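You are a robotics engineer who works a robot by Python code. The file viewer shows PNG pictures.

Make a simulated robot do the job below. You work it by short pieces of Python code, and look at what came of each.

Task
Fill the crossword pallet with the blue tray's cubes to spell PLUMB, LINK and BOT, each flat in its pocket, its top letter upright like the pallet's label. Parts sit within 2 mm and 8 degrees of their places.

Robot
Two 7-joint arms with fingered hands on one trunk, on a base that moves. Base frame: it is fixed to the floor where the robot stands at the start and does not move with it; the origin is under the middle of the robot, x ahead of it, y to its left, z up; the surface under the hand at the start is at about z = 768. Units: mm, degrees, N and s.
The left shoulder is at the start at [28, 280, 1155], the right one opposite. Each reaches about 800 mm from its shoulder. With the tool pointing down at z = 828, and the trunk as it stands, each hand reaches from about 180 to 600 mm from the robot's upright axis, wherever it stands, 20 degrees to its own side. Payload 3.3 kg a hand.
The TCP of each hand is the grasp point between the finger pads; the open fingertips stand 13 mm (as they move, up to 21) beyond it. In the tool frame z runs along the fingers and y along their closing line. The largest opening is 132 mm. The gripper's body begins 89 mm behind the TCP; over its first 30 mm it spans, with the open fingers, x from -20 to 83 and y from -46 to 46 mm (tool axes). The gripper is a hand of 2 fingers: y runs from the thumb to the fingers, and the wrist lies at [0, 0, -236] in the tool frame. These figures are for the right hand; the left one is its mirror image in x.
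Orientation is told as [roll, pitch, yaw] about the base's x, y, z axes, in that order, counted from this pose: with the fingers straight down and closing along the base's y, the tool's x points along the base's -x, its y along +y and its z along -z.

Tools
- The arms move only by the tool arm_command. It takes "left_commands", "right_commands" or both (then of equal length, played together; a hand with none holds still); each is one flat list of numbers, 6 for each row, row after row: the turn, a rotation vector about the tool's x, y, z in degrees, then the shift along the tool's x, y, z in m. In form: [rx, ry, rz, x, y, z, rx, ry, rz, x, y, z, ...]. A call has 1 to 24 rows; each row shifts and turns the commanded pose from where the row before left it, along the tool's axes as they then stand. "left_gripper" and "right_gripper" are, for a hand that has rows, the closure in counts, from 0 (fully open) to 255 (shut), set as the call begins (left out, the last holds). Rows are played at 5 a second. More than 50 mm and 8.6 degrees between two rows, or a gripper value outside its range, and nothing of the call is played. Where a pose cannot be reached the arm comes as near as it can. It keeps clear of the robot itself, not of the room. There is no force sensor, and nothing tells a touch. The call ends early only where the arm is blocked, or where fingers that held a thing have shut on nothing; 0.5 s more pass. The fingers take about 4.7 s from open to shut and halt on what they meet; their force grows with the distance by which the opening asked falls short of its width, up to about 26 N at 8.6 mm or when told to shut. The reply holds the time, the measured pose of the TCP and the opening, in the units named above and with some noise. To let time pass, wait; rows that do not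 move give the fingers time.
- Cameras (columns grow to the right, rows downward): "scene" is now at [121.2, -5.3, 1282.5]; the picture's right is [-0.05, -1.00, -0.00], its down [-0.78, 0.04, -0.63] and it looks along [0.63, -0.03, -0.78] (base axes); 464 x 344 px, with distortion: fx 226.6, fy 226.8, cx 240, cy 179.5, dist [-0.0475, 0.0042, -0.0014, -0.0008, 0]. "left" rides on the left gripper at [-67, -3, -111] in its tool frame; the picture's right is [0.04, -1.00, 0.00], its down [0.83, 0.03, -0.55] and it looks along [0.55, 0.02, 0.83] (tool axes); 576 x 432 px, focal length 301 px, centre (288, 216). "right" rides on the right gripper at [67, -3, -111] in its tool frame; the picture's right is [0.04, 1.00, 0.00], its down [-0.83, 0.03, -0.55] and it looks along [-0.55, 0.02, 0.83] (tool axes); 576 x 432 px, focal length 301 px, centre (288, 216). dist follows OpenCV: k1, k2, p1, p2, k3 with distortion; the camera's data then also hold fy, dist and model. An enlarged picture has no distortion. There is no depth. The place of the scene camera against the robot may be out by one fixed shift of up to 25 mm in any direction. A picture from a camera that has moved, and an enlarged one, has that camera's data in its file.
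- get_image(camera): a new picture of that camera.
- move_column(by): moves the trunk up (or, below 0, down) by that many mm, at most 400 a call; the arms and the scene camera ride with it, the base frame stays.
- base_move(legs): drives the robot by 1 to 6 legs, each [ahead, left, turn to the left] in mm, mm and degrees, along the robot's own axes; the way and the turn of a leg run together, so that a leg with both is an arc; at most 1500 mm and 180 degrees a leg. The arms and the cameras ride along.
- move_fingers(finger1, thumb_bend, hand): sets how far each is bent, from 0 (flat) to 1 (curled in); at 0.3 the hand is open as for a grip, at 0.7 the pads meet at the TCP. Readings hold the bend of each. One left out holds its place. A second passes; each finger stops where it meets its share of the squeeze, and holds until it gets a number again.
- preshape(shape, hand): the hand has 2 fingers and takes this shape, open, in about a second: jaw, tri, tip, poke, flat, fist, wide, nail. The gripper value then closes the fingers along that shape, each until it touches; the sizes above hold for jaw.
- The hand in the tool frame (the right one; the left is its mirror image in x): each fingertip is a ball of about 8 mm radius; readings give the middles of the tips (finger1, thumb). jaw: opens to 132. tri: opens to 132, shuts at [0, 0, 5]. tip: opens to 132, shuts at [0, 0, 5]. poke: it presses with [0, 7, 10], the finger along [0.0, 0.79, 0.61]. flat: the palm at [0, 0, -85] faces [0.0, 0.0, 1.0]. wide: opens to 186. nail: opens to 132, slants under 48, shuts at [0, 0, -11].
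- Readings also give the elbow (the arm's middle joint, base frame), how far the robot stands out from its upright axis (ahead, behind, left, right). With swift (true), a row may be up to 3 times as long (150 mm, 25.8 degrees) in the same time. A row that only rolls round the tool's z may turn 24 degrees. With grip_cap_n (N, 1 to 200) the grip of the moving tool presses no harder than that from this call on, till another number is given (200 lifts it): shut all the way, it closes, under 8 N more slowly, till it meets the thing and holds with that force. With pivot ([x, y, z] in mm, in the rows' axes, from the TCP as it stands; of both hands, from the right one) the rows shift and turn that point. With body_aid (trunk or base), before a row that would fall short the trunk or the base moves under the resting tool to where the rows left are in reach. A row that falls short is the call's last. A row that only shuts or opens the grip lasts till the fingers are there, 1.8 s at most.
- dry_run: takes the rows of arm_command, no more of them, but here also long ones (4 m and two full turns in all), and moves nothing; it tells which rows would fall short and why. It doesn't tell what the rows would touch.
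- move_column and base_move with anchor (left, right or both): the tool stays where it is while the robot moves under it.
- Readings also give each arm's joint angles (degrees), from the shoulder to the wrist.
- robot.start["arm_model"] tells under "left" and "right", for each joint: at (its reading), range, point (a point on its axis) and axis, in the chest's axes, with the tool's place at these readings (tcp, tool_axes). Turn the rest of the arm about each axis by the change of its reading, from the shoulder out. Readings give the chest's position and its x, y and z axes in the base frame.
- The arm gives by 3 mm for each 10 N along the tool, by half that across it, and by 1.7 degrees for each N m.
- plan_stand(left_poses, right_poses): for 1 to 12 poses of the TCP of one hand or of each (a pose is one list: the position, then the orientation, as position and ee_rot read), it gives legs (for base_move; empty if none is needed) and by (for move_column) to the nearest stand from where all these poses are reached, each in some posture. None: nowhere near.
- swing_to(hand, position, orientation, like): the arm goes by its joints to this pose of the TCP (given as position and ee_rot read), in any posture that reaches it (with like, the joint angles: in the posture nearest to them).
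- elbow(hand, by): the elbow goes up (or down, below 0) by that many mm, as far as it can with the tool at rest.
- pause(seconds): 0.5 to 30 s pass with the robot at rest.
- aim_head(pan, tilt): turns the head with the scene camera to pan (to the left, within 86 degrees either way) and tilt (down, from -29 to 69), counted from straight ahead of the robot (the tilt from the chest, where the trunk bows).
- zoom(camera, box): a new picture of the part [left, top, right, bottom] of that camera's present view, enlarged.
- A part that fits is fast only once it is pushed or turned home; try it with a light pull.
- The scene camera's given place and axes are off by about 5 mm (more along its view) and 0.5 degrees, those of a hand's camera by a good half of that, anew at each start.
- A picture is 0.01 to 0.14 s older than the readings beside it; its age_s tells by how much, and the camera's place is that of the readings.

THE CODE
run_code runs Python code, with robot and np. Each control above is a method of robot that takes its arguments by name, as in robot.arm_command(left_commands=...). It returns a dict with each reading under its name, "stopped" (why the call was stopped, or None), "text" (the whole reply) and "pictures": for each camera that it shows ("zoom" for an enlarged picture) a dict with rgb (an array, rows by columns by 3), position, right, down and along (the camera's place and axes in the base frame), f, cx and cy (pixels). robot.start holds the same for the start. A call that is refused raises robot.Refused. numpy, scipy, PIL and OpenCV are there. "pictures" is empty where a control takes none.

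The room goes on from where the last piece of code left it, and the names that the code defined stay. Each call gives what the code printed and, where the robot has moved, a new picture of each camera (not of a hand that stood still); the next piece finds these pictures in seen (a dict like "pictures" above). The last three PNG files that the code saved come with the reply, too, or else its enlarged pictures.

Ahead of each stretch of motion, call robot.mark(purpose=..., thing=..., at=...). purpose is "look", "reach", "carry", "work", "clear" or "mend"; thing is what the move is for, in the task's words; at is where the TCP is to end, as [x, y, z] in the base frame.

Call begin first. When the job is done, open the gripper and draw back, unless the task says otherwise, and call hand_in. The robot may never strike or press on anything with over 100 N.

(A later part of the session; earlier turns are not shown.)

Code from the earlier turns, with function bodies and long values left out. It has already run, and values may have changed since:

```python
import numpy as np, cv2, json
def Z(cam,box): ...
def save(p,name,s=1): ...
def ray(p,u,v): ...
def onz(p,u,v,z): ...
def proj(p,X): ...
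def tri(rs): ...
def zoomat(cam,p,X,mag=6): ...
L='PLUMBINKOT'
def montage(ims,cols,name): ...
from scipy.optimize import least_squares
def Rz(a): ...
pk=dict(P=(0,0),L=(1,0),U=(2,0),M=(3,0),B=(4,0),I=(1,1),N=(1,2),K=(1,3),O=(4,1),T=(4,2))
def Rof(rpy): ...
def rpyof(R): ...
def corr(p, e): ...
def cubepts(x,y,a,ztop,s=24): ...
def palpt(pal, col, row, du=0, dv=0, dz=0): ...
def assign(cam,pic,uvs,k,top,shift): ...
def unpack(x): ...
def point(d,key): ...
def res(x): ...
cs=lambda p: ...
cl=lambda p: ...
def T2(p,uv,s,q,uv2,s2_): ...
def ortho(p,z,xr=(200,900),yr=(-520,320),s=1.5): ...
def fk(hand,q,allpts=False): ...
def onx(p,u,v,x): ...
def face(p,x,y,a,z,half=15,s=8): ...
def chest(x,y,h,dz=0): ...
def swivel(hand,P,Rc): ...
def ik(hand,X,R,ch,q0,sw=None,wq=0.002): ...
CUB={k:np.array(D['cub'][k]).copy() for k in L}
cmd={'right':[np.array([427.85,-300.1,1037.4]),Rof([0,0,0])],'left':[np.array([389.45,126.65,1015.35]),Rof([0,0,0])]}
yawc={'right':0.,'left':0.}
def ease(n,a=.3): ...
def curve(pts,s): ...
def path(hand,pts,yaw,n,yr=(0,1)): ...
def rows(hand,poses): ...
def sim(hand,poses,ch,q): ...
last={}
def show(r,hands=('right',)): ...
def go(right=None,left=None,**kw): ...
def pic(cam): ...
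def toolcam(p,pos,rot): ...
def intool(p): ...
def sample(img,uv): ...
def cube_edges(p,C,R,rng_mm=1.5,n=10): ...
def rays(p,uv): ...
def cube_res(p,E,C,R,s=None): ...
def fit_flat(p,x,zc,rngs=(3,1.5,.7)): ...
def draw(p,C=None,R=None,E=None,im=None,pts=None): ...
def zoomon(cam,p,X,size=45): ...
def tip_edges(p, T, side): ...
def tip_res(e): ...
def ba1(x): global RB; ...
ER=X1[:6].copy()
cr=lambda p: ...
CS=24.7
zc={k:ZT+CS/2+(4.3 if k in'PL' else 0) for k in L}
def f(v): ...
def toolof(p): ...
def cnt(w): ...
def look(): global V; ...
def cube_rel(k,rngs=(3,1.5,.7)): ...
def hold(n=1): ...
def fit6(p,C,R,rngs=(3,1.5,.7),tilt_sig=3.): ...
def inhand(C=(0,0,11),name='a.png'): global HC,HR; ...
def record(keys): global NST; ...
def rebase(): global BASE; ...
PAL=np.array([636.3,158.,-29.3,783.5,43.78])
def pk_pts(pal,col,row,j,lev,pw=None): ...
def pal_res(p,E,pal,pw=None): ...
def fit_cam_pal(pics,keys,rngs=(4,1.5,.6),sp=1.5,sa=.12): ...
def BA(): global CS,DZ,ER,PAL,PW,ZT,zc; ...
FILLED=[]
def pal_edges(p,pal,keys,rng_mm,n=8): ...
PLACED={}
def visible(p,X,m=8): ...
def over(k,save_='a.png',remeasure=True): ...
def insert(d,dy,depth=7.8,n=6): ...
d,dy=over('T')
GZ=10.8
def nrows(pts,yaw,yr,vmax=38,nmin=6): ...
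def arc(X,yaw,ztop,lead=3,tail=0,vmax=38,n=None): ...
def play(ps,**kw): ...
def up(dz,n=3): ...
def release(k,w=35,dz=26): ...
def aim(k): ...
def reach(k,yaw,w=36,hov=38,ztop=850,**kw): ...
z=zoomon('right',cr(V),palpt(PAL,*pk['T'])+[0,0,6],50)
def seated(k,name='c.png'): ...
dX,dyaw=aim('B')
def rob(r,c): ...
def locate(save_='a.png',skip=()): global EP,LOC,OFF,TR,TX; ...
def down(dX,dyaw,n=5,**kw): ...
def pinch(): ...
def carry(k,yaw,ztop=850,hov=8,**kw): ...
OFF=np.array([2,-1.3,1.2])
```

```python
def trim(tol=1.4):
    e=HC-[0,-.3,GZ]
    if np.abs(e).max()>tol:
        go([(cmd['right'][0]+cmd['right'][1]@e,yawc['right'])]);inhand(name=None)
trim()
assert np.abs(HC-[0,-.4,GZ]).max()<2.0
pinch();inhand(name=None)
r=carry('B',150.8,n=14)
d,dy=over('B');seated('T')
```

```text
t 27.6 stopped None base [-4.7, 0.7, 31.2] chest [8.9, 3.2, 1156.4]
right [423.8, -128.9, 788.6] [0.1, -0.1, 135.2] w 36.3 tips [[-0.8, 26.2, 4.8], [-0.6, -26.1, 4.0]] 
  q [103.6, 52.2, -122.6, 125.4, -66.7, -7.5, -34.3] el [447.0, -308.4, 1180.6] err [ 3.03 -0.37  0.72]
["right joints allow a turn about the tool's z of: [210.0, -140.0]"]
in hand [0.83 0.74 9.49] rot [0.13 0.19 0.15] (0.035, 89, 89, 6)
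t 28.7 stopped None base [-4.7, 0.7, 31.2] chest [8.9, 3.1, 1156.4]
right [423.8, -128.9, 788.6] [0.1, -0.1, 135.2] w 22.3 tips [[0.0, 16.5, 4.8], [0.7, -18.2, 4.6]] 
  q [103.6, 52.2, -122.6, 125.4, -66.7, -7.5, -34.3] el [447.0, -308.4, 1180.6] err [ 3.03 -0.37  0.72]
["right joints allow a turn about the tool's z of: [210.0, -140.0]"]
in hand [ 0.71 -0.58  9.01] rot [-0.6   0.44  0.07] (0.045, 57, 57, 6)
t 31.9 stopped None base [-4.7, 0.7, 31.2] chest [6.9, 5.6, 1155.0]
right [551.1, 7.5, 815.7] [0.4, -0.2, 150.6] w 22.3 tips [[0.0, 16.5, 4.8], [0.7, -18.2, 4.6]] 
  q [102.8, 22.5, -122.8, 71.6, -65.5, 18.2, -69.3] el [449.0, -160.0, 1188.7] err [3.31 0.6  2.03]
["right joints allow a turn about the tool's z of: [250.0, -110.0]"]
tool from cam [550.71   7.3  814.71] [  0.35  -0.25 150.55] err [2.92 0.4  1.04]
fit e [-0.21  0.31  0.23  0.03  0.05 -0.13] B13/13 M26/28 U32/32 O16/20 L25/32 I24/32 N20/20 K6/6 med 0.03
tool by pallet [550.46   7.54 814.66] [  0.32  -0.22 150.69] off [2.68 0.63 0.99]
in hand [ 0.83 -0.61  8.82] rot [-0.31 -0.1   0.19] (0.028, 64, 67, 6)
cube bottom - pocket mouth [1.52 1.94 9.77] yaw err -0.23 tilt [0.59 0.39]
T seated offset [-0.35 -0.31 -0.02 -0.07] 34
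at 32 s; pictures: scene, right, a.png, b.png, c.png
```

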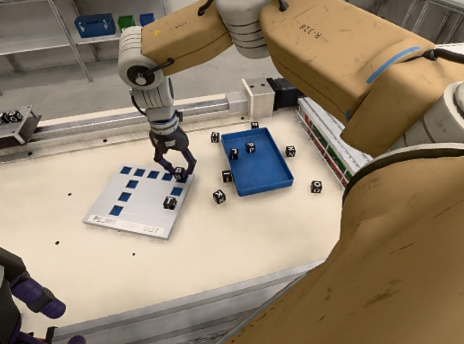

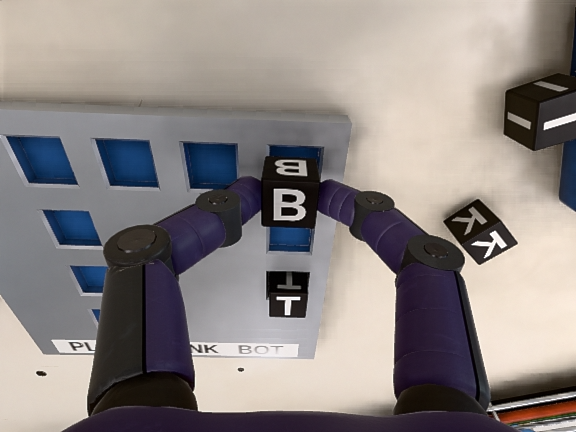

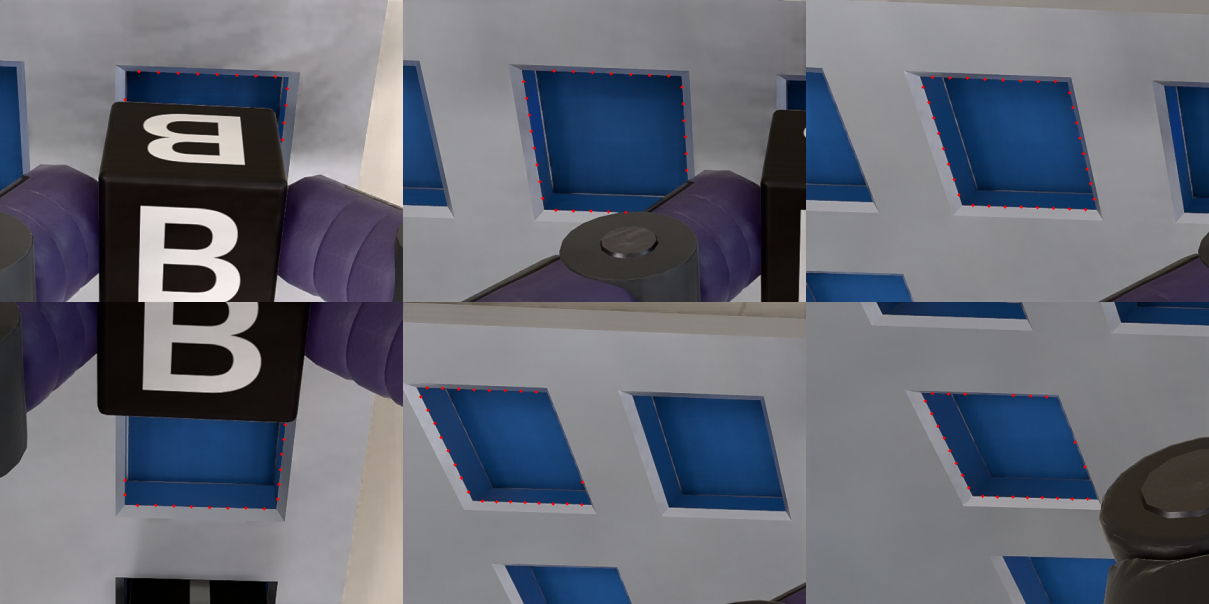

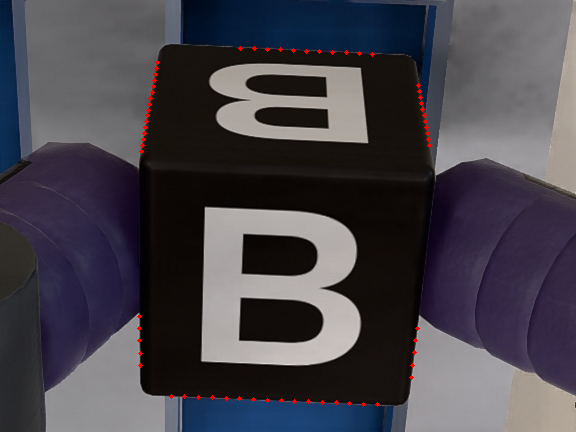

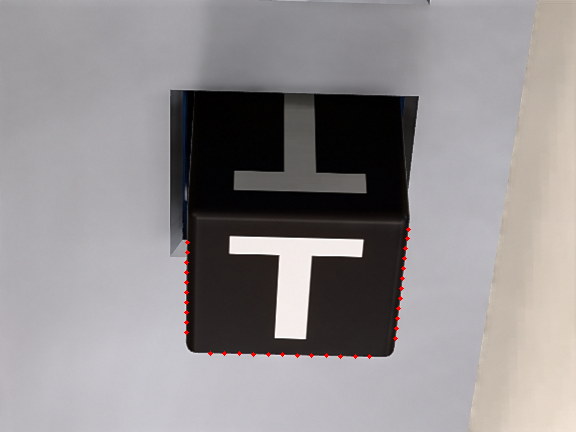

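```python
def insert(d,dy,depth=None):
    depth=depth or min(7.8,HC[2]-1.8)
    X=cmd['right'][0]-d;y=yawc['right']-dy;h=d[2]
    zs=[max(h*.72,3.5),max(h*.48,3),2.2,.3,-2.2,-depth*.68,-depth]
    return go([(X+[0,0,z],y) for z in zs])
r=insert(d,dy)
d,dy=over('B',None,False);save(Z('right',[233,147,349,234]),'b.png')
```

```text
t 33.8 stopped None base [-4.6, 0.7, 31.2] chest [7.0, 5.7, 1155.0]
right [549.9, 4.7, 797.9] [0.1, -0.4, 151.2] w 22.2 tips [[0.0, 16.5, 4.8], [0.7, -18.2, 4.6]] 
  q [100.8, 23.1, -123.0, 72.1, -63.7, 16.5, -69.4] el [450.3, -159.0, 1180.6] err [ 3.63 -0.26  1.02]
["right joints allow a turn about the tool's z of: [250.0, -110.0]"]
tool from cam [547.63   5.07 797.85] [  0.16  -0.29 151.12] err [1.37 0.11 0.97]
fit e [ 0.12 -0.68 -0.68  0.05 -0.01  0.02] B2/2 M24/24 U32/32 O28/32 L20/20 T24/24 I32/32 N30/30 K15/15 med 0.039
tool by pallet [548.51   4.52 797.98] [  0.16  -0.24 151.1 ] off [ 2.24 -0.44  1.09]
cube bottom - pocket mouth [-0.41 -1.02 -6.92] yaw err 0.18 tilt [0.52 0.25]
at 34 s; pictures: scene, right, b.png
```

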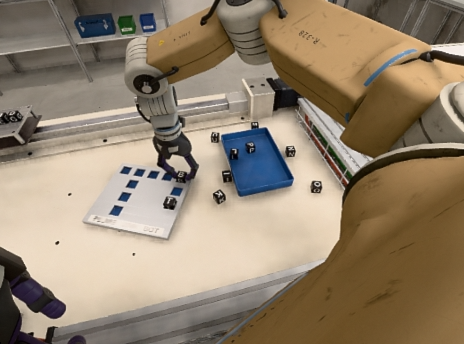

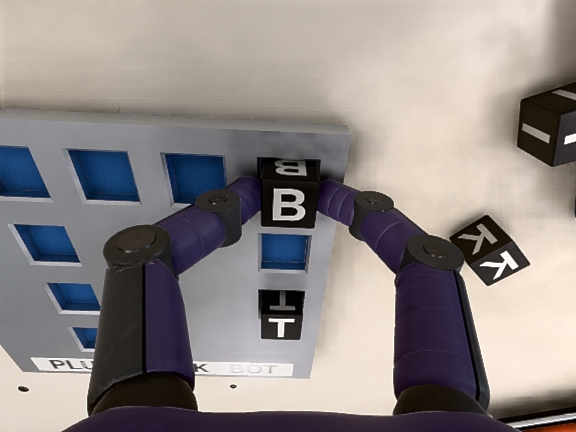

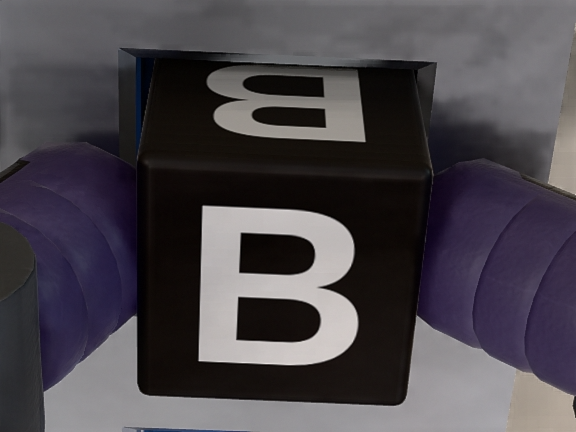

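```python
OFFM=np.array([1.9,-.6,1.2])
def release(k,w=35):
    robot.mark(purpose='clear',thing='cube '+k,at=[float(v) for v in cmd['right'][0]+OFFM])
    r=go(hold(),right_gripper=cnt(w));FILLED.append(k);save(Z('right',[223,140,359,242]),'b.png')
def grab(k,dX,dyaw,dz=0,**kw):
    X,R=toolof(V);err=X-cmd['right'][0]-OFFM
    m=dX+err*.4;m[2]=zc[k]+GZ+dz-1.5-cmd['right'][0][2]
    down(m,dyaw,6,**kw);inhand(name='c.png')
release('B');OFF=OFFM.copy()
r=reach('K',CUB['K'][2]+270,n=11)
dX,dyaw=aim('K')
```

```text
t 34.7 stopped None base [-4.7, 0.7, 31.2] chest [6.9, 5.5, 1155.0]
right [550.0, 5.1, 797.9] [0.2, -0.4, 151.2] w 36.0 tips [[0.0, 24.9, 4.5], [0.3, -26.2, 3.6]] 
  q [100.8, 23.2, -123.0, 72.3, -63.8, 16.4, -69.3] el [452.8, -162.5, 1181.1] err [3.73 0.14 1.02]
["right joints allow a turn about the tool's z of: [250.0, -110.0]"]
t 37.3 stopped None base [-4.6, 0.7, 31.2] chest [8.5, 3.2, 1155.9]
right [461.8, -78.1, 828.2] [0.2, -0.3, 108.4] w 36.9 tips [[0.2, 26.7, 4.3], [-0.3, -27.1, 4.2]] 
  q [107.5, 44.1, -117.4, 114.0, -70.4, 3.4, -9.4] el [451.7, -270.6, 1203.1] err [ 4.26 -1.17  0.8 ]
["right joints allow a turn about the tool's z of: [180.0, -160.0]"]
tool from cam [460.84 -78.52 828.76] [  0.24  -0.21 108.35] err [ 3.3  -1.58  1.36]
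K cube [ 459.18  -78.54  780.01 -161.59] (np.float64(24.81), 0.025, 60, 60) move [ -1.66  -0.02 -37.95] turn 0.07
at 37 s; pictures: scene, right, b.png, a.png
```

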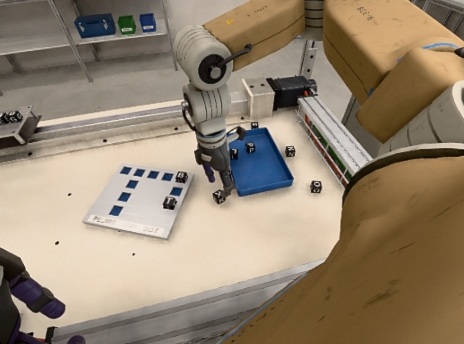

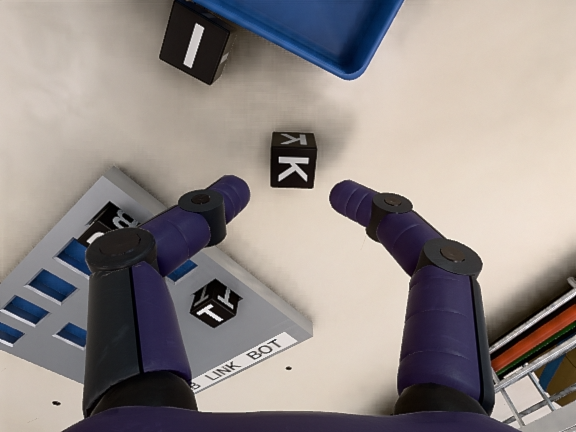

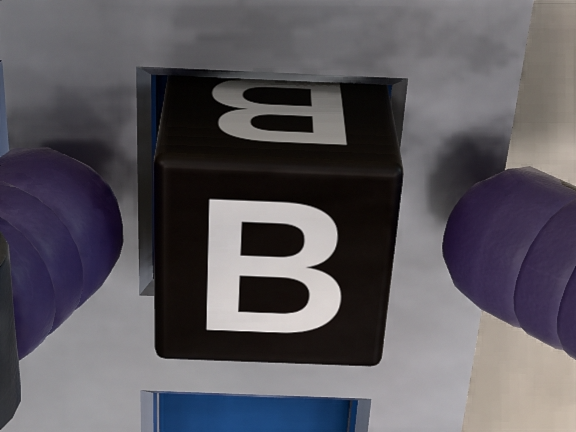

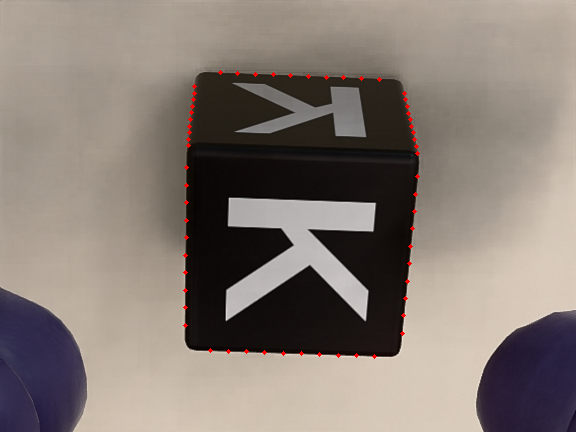

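```python
grab('K',dX,dyaw);trim(1.8)
assert np.abs(HC-[0,-.4,GZ]).max()<2.0
pinch();inhand(name=None)
robot.mark(purpose='carry',thing='cube K',at=[float(v) for v in palpt(PAL,*pk['K'])+[0,0,15]])
A=cmd['right'][0]
r=go(path('right',[A+[0,0,55],A+[25,10,85]],yawc['right']+52,12,yr=(.22,1)))
assert not r['stopped']
r=robot.base_move(legs=[[5,3,27]]);show(r,('right','left'));rebase();print(cmd['right'][0],yawc)
locate();inhand(name='b.png')
```

```text
t 38.7 stopped None base [-4.6, 0.7, 31.2] chest [8.5, 3.2, 1155.9]
right [458.8, -77.0, 790.7] [0.2, -0.2, 108.6] w 36.9 tips [[0.2, 26.7, 4.3], [-0.3, -27.1, 4.2]] 
  q [101.4, 43.1, -118.8, 111.2, -66.6, -1.6, -11.3] el [456.6, -261.8, 1180.4] err [2.36 0.35 1.6 ]
["right joints allow a turn about the tool's z of: [180.0, -160.0]"]
in hand [ 0.65 -0.44  9.89] rot [0.37 0.05 0.01] (0.036, 80, 81, 6)
t 40.2 stopped None base [-4.7, 0.7, 31.2] chest [8.4, 3.3, 1155.9]
right [458.7, -77.0, 790.8] [0.2, -0.2, 108.5] w 21.8 tips [[-0.1, 17.2, 5.2], [0.1, -19.1, 4.4]] 
  q [101.4, 43.1, -118.8, 111.3, -66.5, -1.6, -11.2] el [456.6, -261.8, 1180.4] err [2.26 0.35 1.7 ]
["right joints allow a turn about the tool's z of: [180.0, -160.0]"]
in hand [ 0.49 -0.77  9.97] rot [-0.81  0.51 -0.23] (0.035, 58, 59, 6)
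t 43.0 stopped None base [-4.7, 0.7, 31.2] chest [7.6, 3.9, 1154.2]
right [485.8, -66.8, 875.4] [0.1, 0.0, 160.4] w 22.2 tips [[-0.1, 17.2, 5.2], [0.1, -19.1, 4.4]] 
  q [116.3, 41.4, -119.7, 108.9, -71.9, 12.5, -64.4] el [443.4, -261.8, 1237.5] err [4.36 0.55 1.3 ]
["right joints allow a turn about the tool's z of: [240.0, -110.0]"]
t 44.8 stopped None base [-1.5, 5.8, 58.1] chest [5.8, 13.0, 1154.6]
right [464.5, 163.0, 876.5] [0.1, 0.0, -172.9] w 22.2 tips [[-0.1, 17.2, 5.2], [0.1, -19.1, 4.4]] 
  q [116.4, 41.5, -119.7, 109.0, -71.9, 12.5, -64.3] el [517.4, -31.7, 1235.6] err [-16.94 230.35   2.4 ]
left [105.7, 216.6, 1016.4] [-0.1, -0.1, 147.9] w 28.5 tips [[-0.6, 22.8, 3.9], [0.4, -23.1, 5.0]] 
  q [134.2, -3.2, -89.2, 112.2, -69.8, 37.3, 32.5] el [-71.9, 335.6, 1347.4] err [-82.4   74.82   1.4 ]
[463.1  164.25 874.1 ] {'right': np.float64(187.4136812011148), 'left': np.float64(148.0)}
tool from cam [464.27 163.04 874.8 ] [   0.18    0.01 -172.95] err [ 1.17 -1.21  0.7 ]
fit e [0.45 1.25 0.58 0.04 0.08 0.  ] N10/17 K24/32 T16/16 O32/32 med 0.05
tool by pallet [463.11 162.22 874.95] [   0.24    0.05 -172.91] off [ 0.01 -2.04  0.85]
in hand [ 0.73 -0.65  9.54] rot [ 0.08  0.14 -0.02] (0.014, 72, 73, 6)
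at 45 s; pictures: scene, right, left, c.png, a.png, b.png
```

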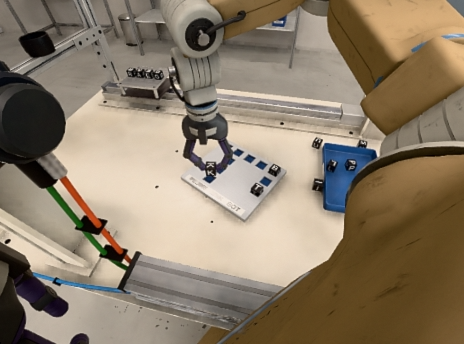

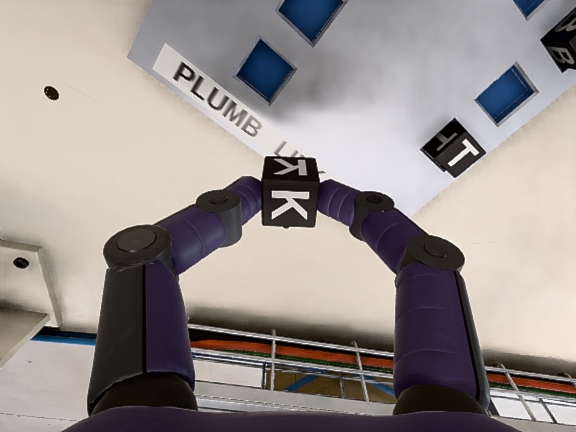

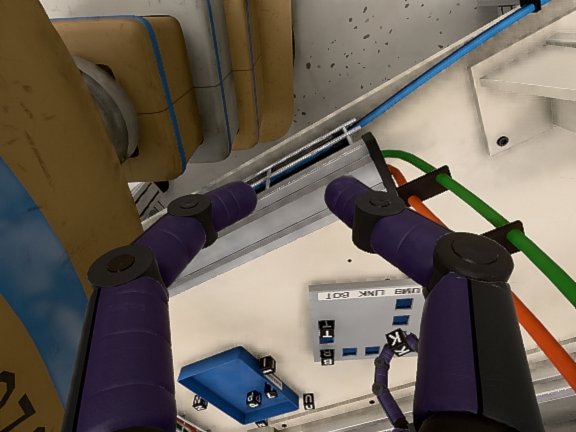

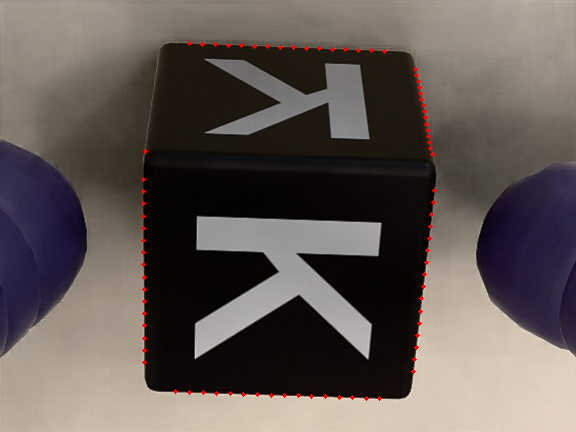

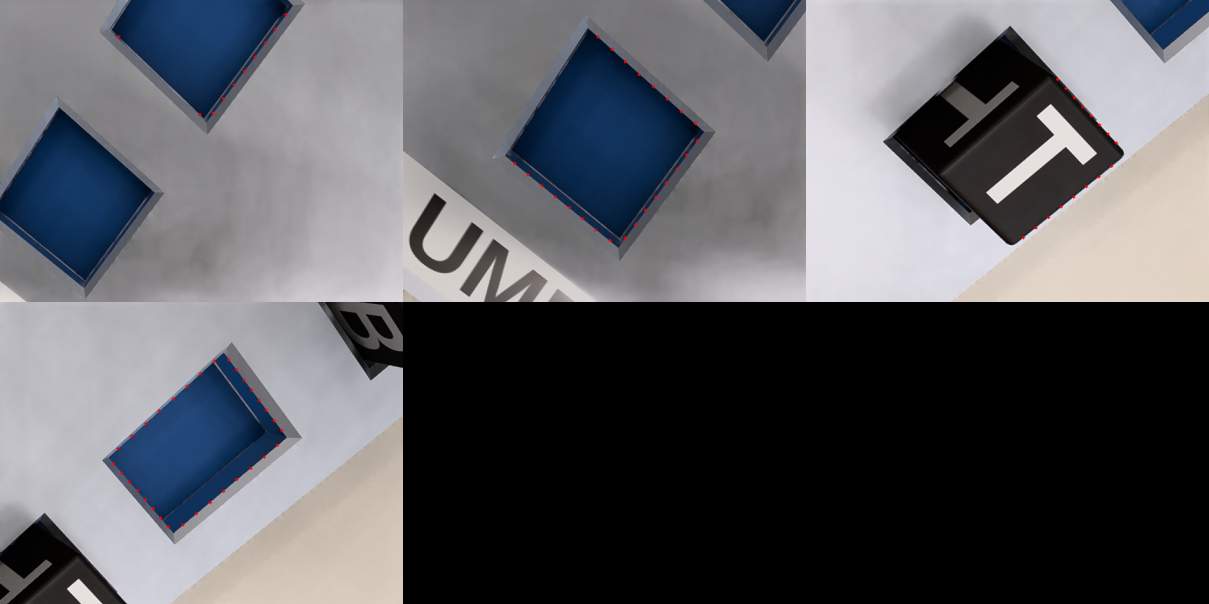

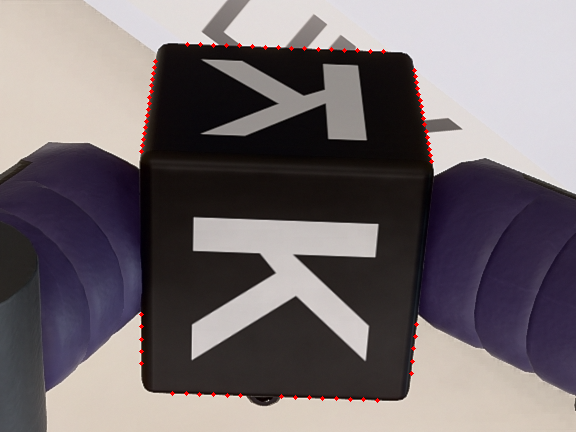

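```python
def hoverpt(k,yaw,hov=8):
    return palpt(PAL,*pk[k])+[0,0,CS/2+hov]-Rof([0,0,yaw])@HC-OFF
OFF=np.array([.3,-1.6,1.2])
X=hoverpt('K',240.9)
r=go(path('right',[X+[0,0,35],X],240.9,10))
d,dy=over('K')
```

```text
t 47.2 stopped None base [-1.5, 5.8, 58.1] chest [6.1, 13.3, 1154.8]
right [501.0, 184.7, 814.6] [0.0, -0.1, -119.6] w 22.2 tips [[-0.1, 17.2, 5.2], [0.1, -19.1, 4.4]] 
  q [108.3, 37.7, -126.3, 94.3, -63.0, 10.7, -127.4] el [513.3, -2.3, 1206.3] err [1.55 0.04 2.19]
["right joints allow a turn about the tool's z of: [300.0, -50.0]"]
tool from cam [500.59 183.34 814.08] [   0.03   -0.06 -119.49] err [ 1.14 -1.32  1.67]
fit e [-0.01  1.6   0.91  0.02  0.02  0.12] K13/13 N24/24 I32/32 P15/15 L32/32 U32/32 T16/16 M18/18 O16/16 med 0.043
tool by pallet [499.82 181.72 814.19] [   0.12   -0.04 -119.57] off [ 0.37 -2.94  1.78]
in hand [ 0.74 -0.63  9.5 ] rot [-0.1  -0.07 -0.13] (0.023, 65, 71, 6)
cube bottom - pocket mouth [ 0.14 -1.4   8.61] yaw err -0.18 tilt [-0.14  0.2 ]
at 47 s; pictures: scene, right, a.png, b.png
```

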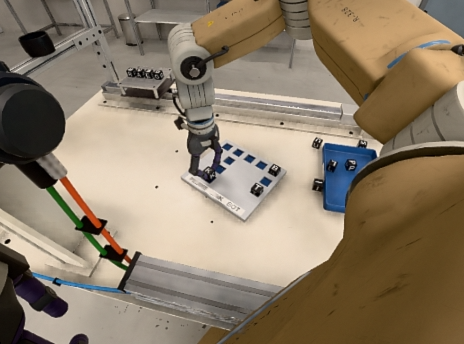

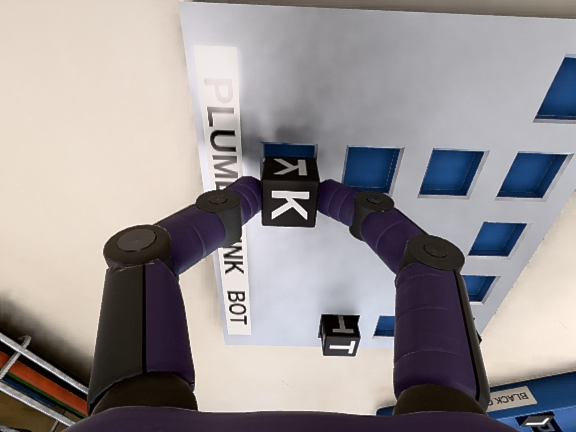

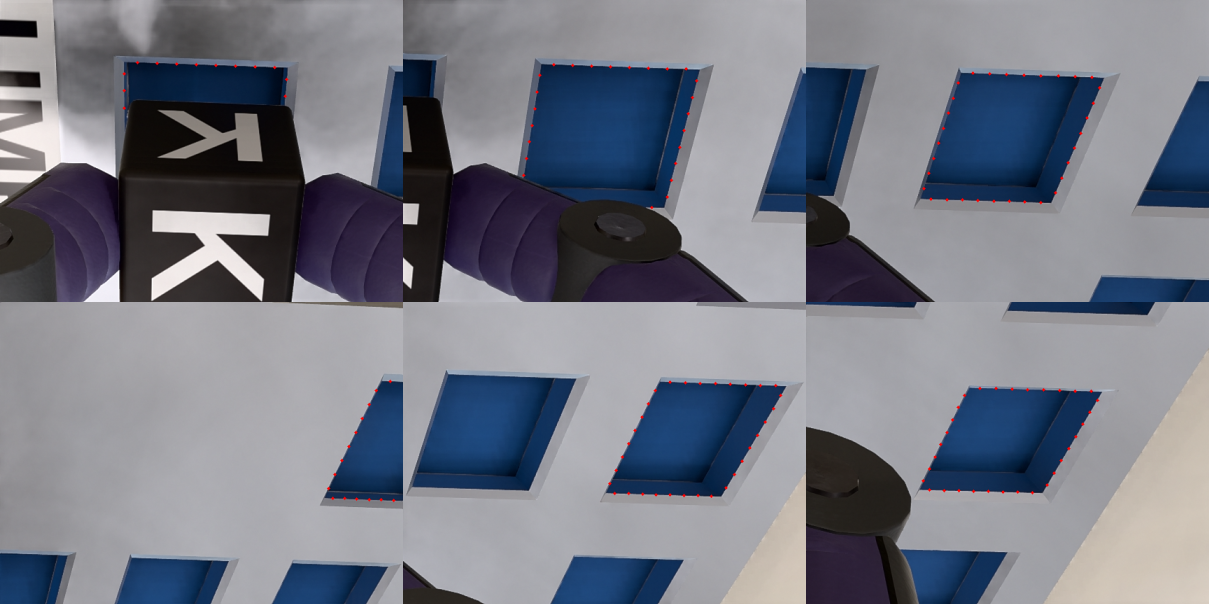

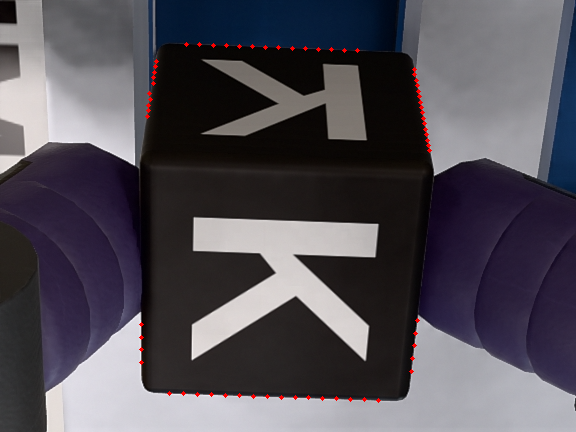

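```python
def put(k,d,dy,g=.85,depth=None):
    d=d*[g,g,1];r=insert(d,dy*.6,depth)
    d2,dy2=over(k,None,False);save(Z('right',[233,147,349,234]),'c.png');return d2,dy2
d,dy=put('K',d,dy)
def chest_now(): return np.array(last['chest position']),np.array(last['chest axes']).T
```

```text
t 48.8 stopped None base [-1.5, 5.8, 58.1] chest [6.1, 13.4, 1154.8]
right [501.6, 184.7, 798.9] [0.0, -0.2, -119.6] w 22.2 tips [[-0.1, 17.2, 5.2], [0.1, -19.1, 4.4]] 
  q [105.8, 37.0, -126.7, 92.4, -61.3, 9.6, -128.1] el [514.2, -0.1, 1193.3] err [ 2.27 -1.15  2.81]
["right joints allow a turn about the tool's z of: [310.0, -50.0]"]
tool from cam [502.59 185.14 797.01] [   0.08   -0.18 -119.74] err [ 3.26 -0.71  0.92]
fit e [-0.92  2.76  0.96  0.03  0.11 -0.04] K0/1 N20/20 I31/32 L24/24 U32/32 M19/19 T16/16 O13/13 med 0.033
tool by pallet [500.74 182.99 797.71] [   0.15   -0.15 -119.64] off [ 1.41 -2.86  1.62]
cube bottom - pocket mouth [ 1.05 -0.17 -7.87] yaw err -0.24 tilt [-0.11  0.31]
at 49 s; pictures: scene, right, c.png
```

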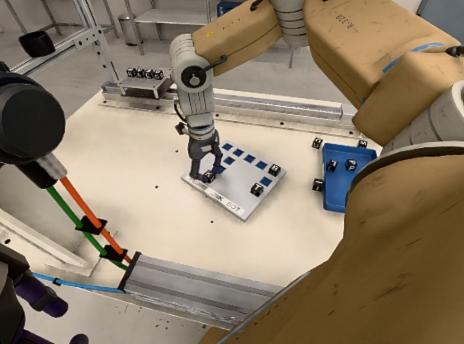

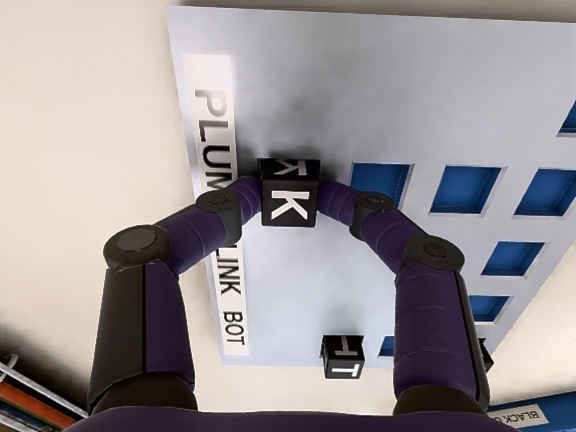

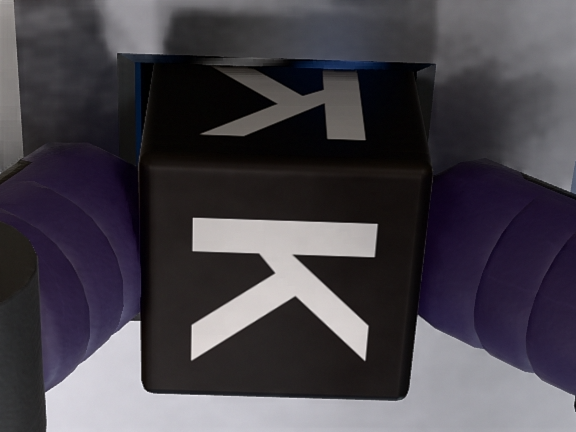

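```python
OFFM=np.array([1.4,-1.3,1.3]);OFF=np.array([.8,-2,1.3])
release('K')
r=reach('P',CUB['P'][2]+180,ztop=860) if False else None
def reach(k,yaw,w=36,hov=36,ztop=855,lead=2,**kw):
    G=np.r_[CUB[k][:2],zc[k]+GZ];robot.mark(purpose='reach',thing='cube '+k,at=[float(v) for v in G])
    for lead in range(1,8):
        ps=arc(G+[0,0,hov]-OFF,yaw,ztop,lead=lead,**kw)
        if all(p[0][2]-cmd['right'][0][2]>18 or abs(p[1]-yawc['right'])<5 for p in ps[:8]): break
    print(len(ps),'rows, lead',lead)
    t=robot.dry_run(right_commands=rows('right',ps[-24:])[0])['text']
    if 'every row is in reach' not in t: print(t);return
    return play(ps,right_gripper=cnt(w))
r=reach('P',CUB['P'][2]+180,ztop=860)
dX,dyaw=aim('P')
```

```text
t 49.8 stopped None base [-1.5, 5.8, 58.1] chest [6.0, 13.3, 1154.8]
right [501.7, 184.8, 799.3] [0.0, -0.1, -119.6] w 35.6 tips [[0.0, 24.6, 4.5], [0.2, -25.8, 5.0]] 
  q [105.9, 37.1, -126.7, 92.5, -61.3, 9.5, -128.0] el [514.1, 3.1, 1199.2] err [ 2.37 -1.05  3.21]
["right joints allow a turn about the tool's z of: [310.0, -50.0]"]
20 rows, lead 1
right hand would fall short: row 12, 13, 14, 15, 16, 17 (row 12: joint 3, 5 at its end (1 is at the shoulder); short by 33.0 mm and 8.0 degrees; another posture of the arm reaches the last pose; with body_aid the robot looks for a place from which the rows are in reach)
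right fingertips at the last pose, as now bent (base frame): [[582.0, -221.0, 827.0], [633.0, -218.0, 827.0]]
tool from cam [502.65 185.28 797.32] [   0.08   -0.1  -119.76] err [ 3.32 -0.57  1.23]
Traceback (most recent call last):
  File "code38", line 14, in <module>
    dX,dyaw=aim('P')
            ~~~^^^^^
  File "code30", line 27, in aim
    look();z=zoomon('right',cr(V),np.r_[CUB[k][:2],zc[k]],50);p=cr(z)
                                                                ~~^^^
  File "code22", line 1, in <lambda>
    ER=X1[:6].copy();cr=lambda p:corr(p,ER);ZT=X1[6];RB=1.08;CS=24.7
                                 ~~~~^^^^^^
  File "code6", line 6, in corr
    R=np.stack([p['right'],p['down'],p['along']],1)
                ~^^^^^^^^^
TypeError: 'NoneType' object is not subscriptable
at 50 s; pictures: scene, right, b.png
```

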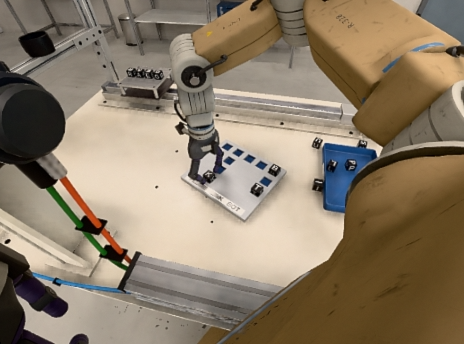

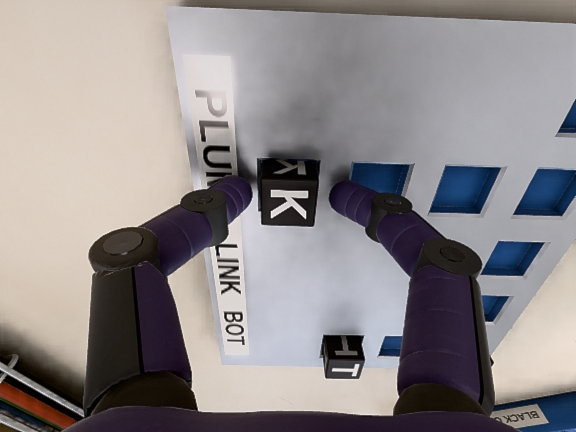

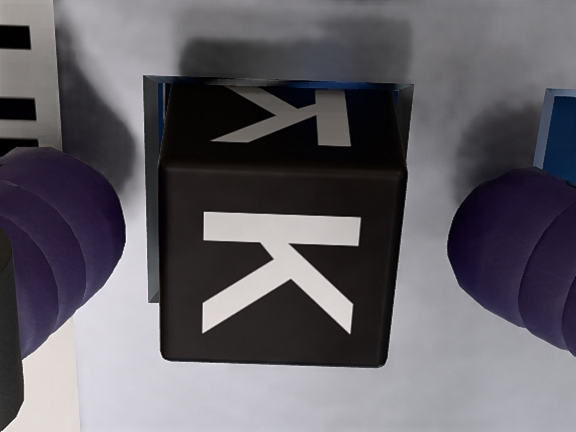

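```python
np.set_printoptions(precision=1)
pc,Rc=chest_now();qn=np.array(last['right_joint angles'])
print('model check',pc+Rc@fk('right',qn)[0],last['right_position'])
def simq(poses,ch,q,verbose=True):
    Q=[];E=[]
    for po in poses:
        q,e=ik('right',po[0],Rof([0,0,po[1]]),ch,np.array(q,float));Q.append(q);E.append(e)
    Q=np.array(Q)
    if verbose: print('  min',Q.min(0),'max',Q.max(0),'end',q,'err',round(max(E),1),'step',np.abs(np.diff(Q,axis=0)).max(0))
    return q
for dz in(35,55,75):
    ch=(pc+[0,0,dz],Rc);print('dz',dz)
    ps=arc(np.r_[CUB['P'][:2],831],93.7,848,lead=1)
    q=simq(ps,ch,qn)
    for nm,X,yaw in(('M',[706,-273,790],-14),('U',[697,-129,790],64),('Pp',[635,158,798],150),('O',[407,-340,790],67),('Oh',[407,-340,845],67),('N',[557,-335,790],79),('I',[522,-118,790],83)):
        q2,e=ik('right',X,Rof([0,0,yaw]),ch,q,35);P=fk('right',q2,True)[2];print('  ',nm,q2,round(e,1),ch[0]+ch[1]@P[3],round(swivel('right',P,Rc)))
```

```text
model check [500.  183.  801.7] [501.7, 184.8, 799.3]
dz 35
  min [  98.5   35.1 -127.8   88.2  -84.    -4.2 -130. ] max [ 116.7  110.7 -102.7  113.7  -57.2    8.7  -51.1] end [  99.5  110.7 -106.5   95.2  -80.7   -3.5  -51.1] err 0.0 step [8.7 6.7 8.9 4.8 3.6 2.  8.2]
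   M [  76.9   89.2 -112.8   48.2  -59.6   24.1   37.7] 0.0 [ 511.4 -253.9 1171. ] 36
   U [ 109.2   78.7 -142.9   67.3  -57.2   16.2  -14.2] 0.0 [ 531.  -206.4 1189.6] 34
   Pp [  93.7   36.5 -127.3   52.2  -60.5   22.4  -70.8] 0.0 [ 513.9    5.8 1179.2] 35
   O [  76.8  147.  -124.5  122.8  -46.5  -10.   -41.3] 0.0 [ 281.3 -409.4 1235.3] 41
   Oh [  55.7  147.  -117.3  129.5  -34.5   -2.   -35.5] 0.0 [ 300.8 -381.2 1316.1] 55
   N [  77.6  123.1 -114.2   94.8  -53.1    5.   -49.4] 0.0 [ 397.4 -374.2 1213. ] 35
   I [ 38.9  98.9 -72.  121.5 -56.1 -11.   -4.5] 0.0 [ 496.2 -280.3 1209.7] 31
dz 55
  min [  97.5   34.2 -128.4   85.8  -84.    -7.3 -130.7] max [ 113.1  111.6 -113.7  112.1  -55.     7.4  -53.7] end [ 111.3  111.6 -116.7   92.5  -81.5   -7.3  -53.7] err 0.0 step [2.4 6.6 3.2 4.9 2.9 2.1 8.3]
   M [ 48.9  86.6 -89.2  45.9 -55.2  26.1  39.5] 0.0 [ 513.6 -247.1 1178.8] 40
   U [  94.4   78.2 -129.7   64.4  -55.6   15.6  -15.1] 0.0 [ 532.  -201.6 1194.7] 35
   Pp [  89.8   35.3 -125.8   48.4  -59.3   22.1  -72.2] 0.0 [ 510.2   10.8 1183. ] 35
   O [  82.6  147.  -127.7  119.8  -47.9  -12.4  -43.8] 0.0 [ 278.4 -412.5 1231.3] 39
   Oh [  64.5  147.  -119.5  127.3  -40.5   -5.1  -37.5] 0.0 [ 291.  -396.  1304.3] 49
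   N [  82.8  121.9 -120.    92.2  -51.9    3.5  -50.8] 0.0 [ 400.7 -373.2 1217.1] 35
   I [ 52.3  96.2 -87.4 118.7 -54.8 -13.2  -6.7] 0.0 [ 498.  -278.6 1212.8] 31
dz 75
  min [  94.5   33.1 -128.9   83.2  -77.6   -6.9 -131.6] max [ 109.8  110.3 -118.1  110.3  -52.8    6.3  -54. ] end [ 109.8  110.3 -121.7   91.2  -75.1   -6.4  -54. ] err 0.0 step [2.1 6.4 2.  4.9 3.  2.2 8.3]
   M [ 36.2  82.4 -76.6  39.8 -55.1  26.4  36.9] 0.0 [ 514.9 -237.3 1178.8] 40
   U [  81.    76.8 -117.7   60.8  -54.1   15.3  -16.3] 0.0 [ 532.3 -195.8 1199.1] 35
   Pp [  85.8   33.5 -124.3   43.5  -58.3   22.2  -74. ] 0.0 [ 504.5   17.1 1185.5] 35
   O [  87.6  147.  -131.   116.6  -48.3  -14.4  -46.4] 0.0 [ 276.7 -413.4 1229.5] 37
   Oh [  72.   147.  -122.2  124.8  -44.5   -8.   -39.6] 0.0 [ 284.5 -405.2 1295.2] 44
   N [  88.4  120.8 -126.1   89.3  -50.7    2.3  -52.3] 0.0 [ 403.9 -371.2 1221.3] 35
   I [  68.6   93.9 -106.7  115.6  -52.2  -14.7   -8.7] 0.0 [ 500.4 -274.4 1219.3] 32
at 50 s; pictures: none, as the robot has not moved
```

```python
np.set_printoptions(precision=2)
robot.mark(purpose='clear',thing='cube K',at=[501.,184.,863.])
ch_old=np.array(last['chest position'])
r=robot.move_column(by=65);show(r,('right','left'))
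dch=np.array(last['chest position'])-ch_old;print(dch,last['chest axes'])
for h in cmd: cmd[h][0]=cmd[h][0]+dch
locate();seated('K');seated('B','b.png')
G=np.r_[CUB['P'][:2],zc['P']+GZ];X=G+[0,0,36]-OFF
ps=nrows([X+[0,0,22],X],CUB['P'][2]+180,(0,1));print(len(ps))
def sweep(pts,yaw,vmax=40,lead=0,tail=0,n=8):
    A=cmd['right'][0];dy=yaw-yawc['right']
    for n in range(n,45):
        P=curve([A]+list(pts),ease(n,.35));m=n-lead-tail
        Y=yawc['right']+dy*np.r_[np.zeros(lead),ease(m,1.6/m),np.ones(tail)]
        if np.linalg.norm(np.diff(np.vstack([A,P]),axis=0),axis=1).max()<=vmax and np.abs(np.diff(Y)).max()<=8.55: break
    return [(P[i],Y[i]) for i in range(n)]
ps=sweep([X+[-15,50,18],X+[0,0,14],X],CUB['P'][2]+180);print(len(ps))
print(robot.dry_run(right_commands=rows('right',ps)[0])['text'])
```

```text
t 51.2 stopped None base [-1.5, 5.8, 58.1] chest [5.7, 10.7, 1218.4]
right [501.5, 185.7, 861.8] [0.0, -0.2, -119.6] w 35.6 tips [[0.0, 24.6, 4.5], [0.2, -25.8, 5.0]] 
  q [94.6, 40.1, -108.5, 88.4, -73.9, 3.0, -134.0] el [517.1, -5.8, 1223.9] err [ 2.17 -0.15 65.71]
left [106.8, 217.8, 1080.0] [0.0, -0.2, 147.9] w 28.5 tips [[-0.6, 22.8, 3.9], [0.4, -23.1, 5.0]] 
  q [124.4, -4.3, -80.6, 109.8, -83.6, 33.0, 28.7] el [-59.5, 348.9, 1382.1] err [-0.18 -0.86 65.  ]
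[-0.3 -2.6 63.6] [[0.5302, 0.8476, -0.0234], [-0.8478, 0.5304, 0.0016], [0.0138, 0.0189, 0.9997]]
tool from cam [502.22 185.83 861.38] [   0.11   -0.06 -119.59] err [3.19 2.58 1.69]
fit e [-0.53  2.32  2.41 -0.1  -0.03  0.06] N31/31 I32/32 P25/32 L27/32 U27/32 M4/7 T16/16 O32/32 med 0.036
tool by pallet [500.1  183.01 860.78] [   0.12   -0.16 -119.65] off [ 1.08 -0.23  1.09]
K seated offset [ 3.08  6.36 13.92 -0.22] 35
B seated offset [0. 0. 0. 0.] 0
23
19
every row is in reach
right fingertips at the last pose, as now bent (base frame): [[582.0, -220.0, 828.0], [633.0, -217.0, 829.0]]
at 51 s; pictures: scene, right, left, a.png, c.png, b.png
```

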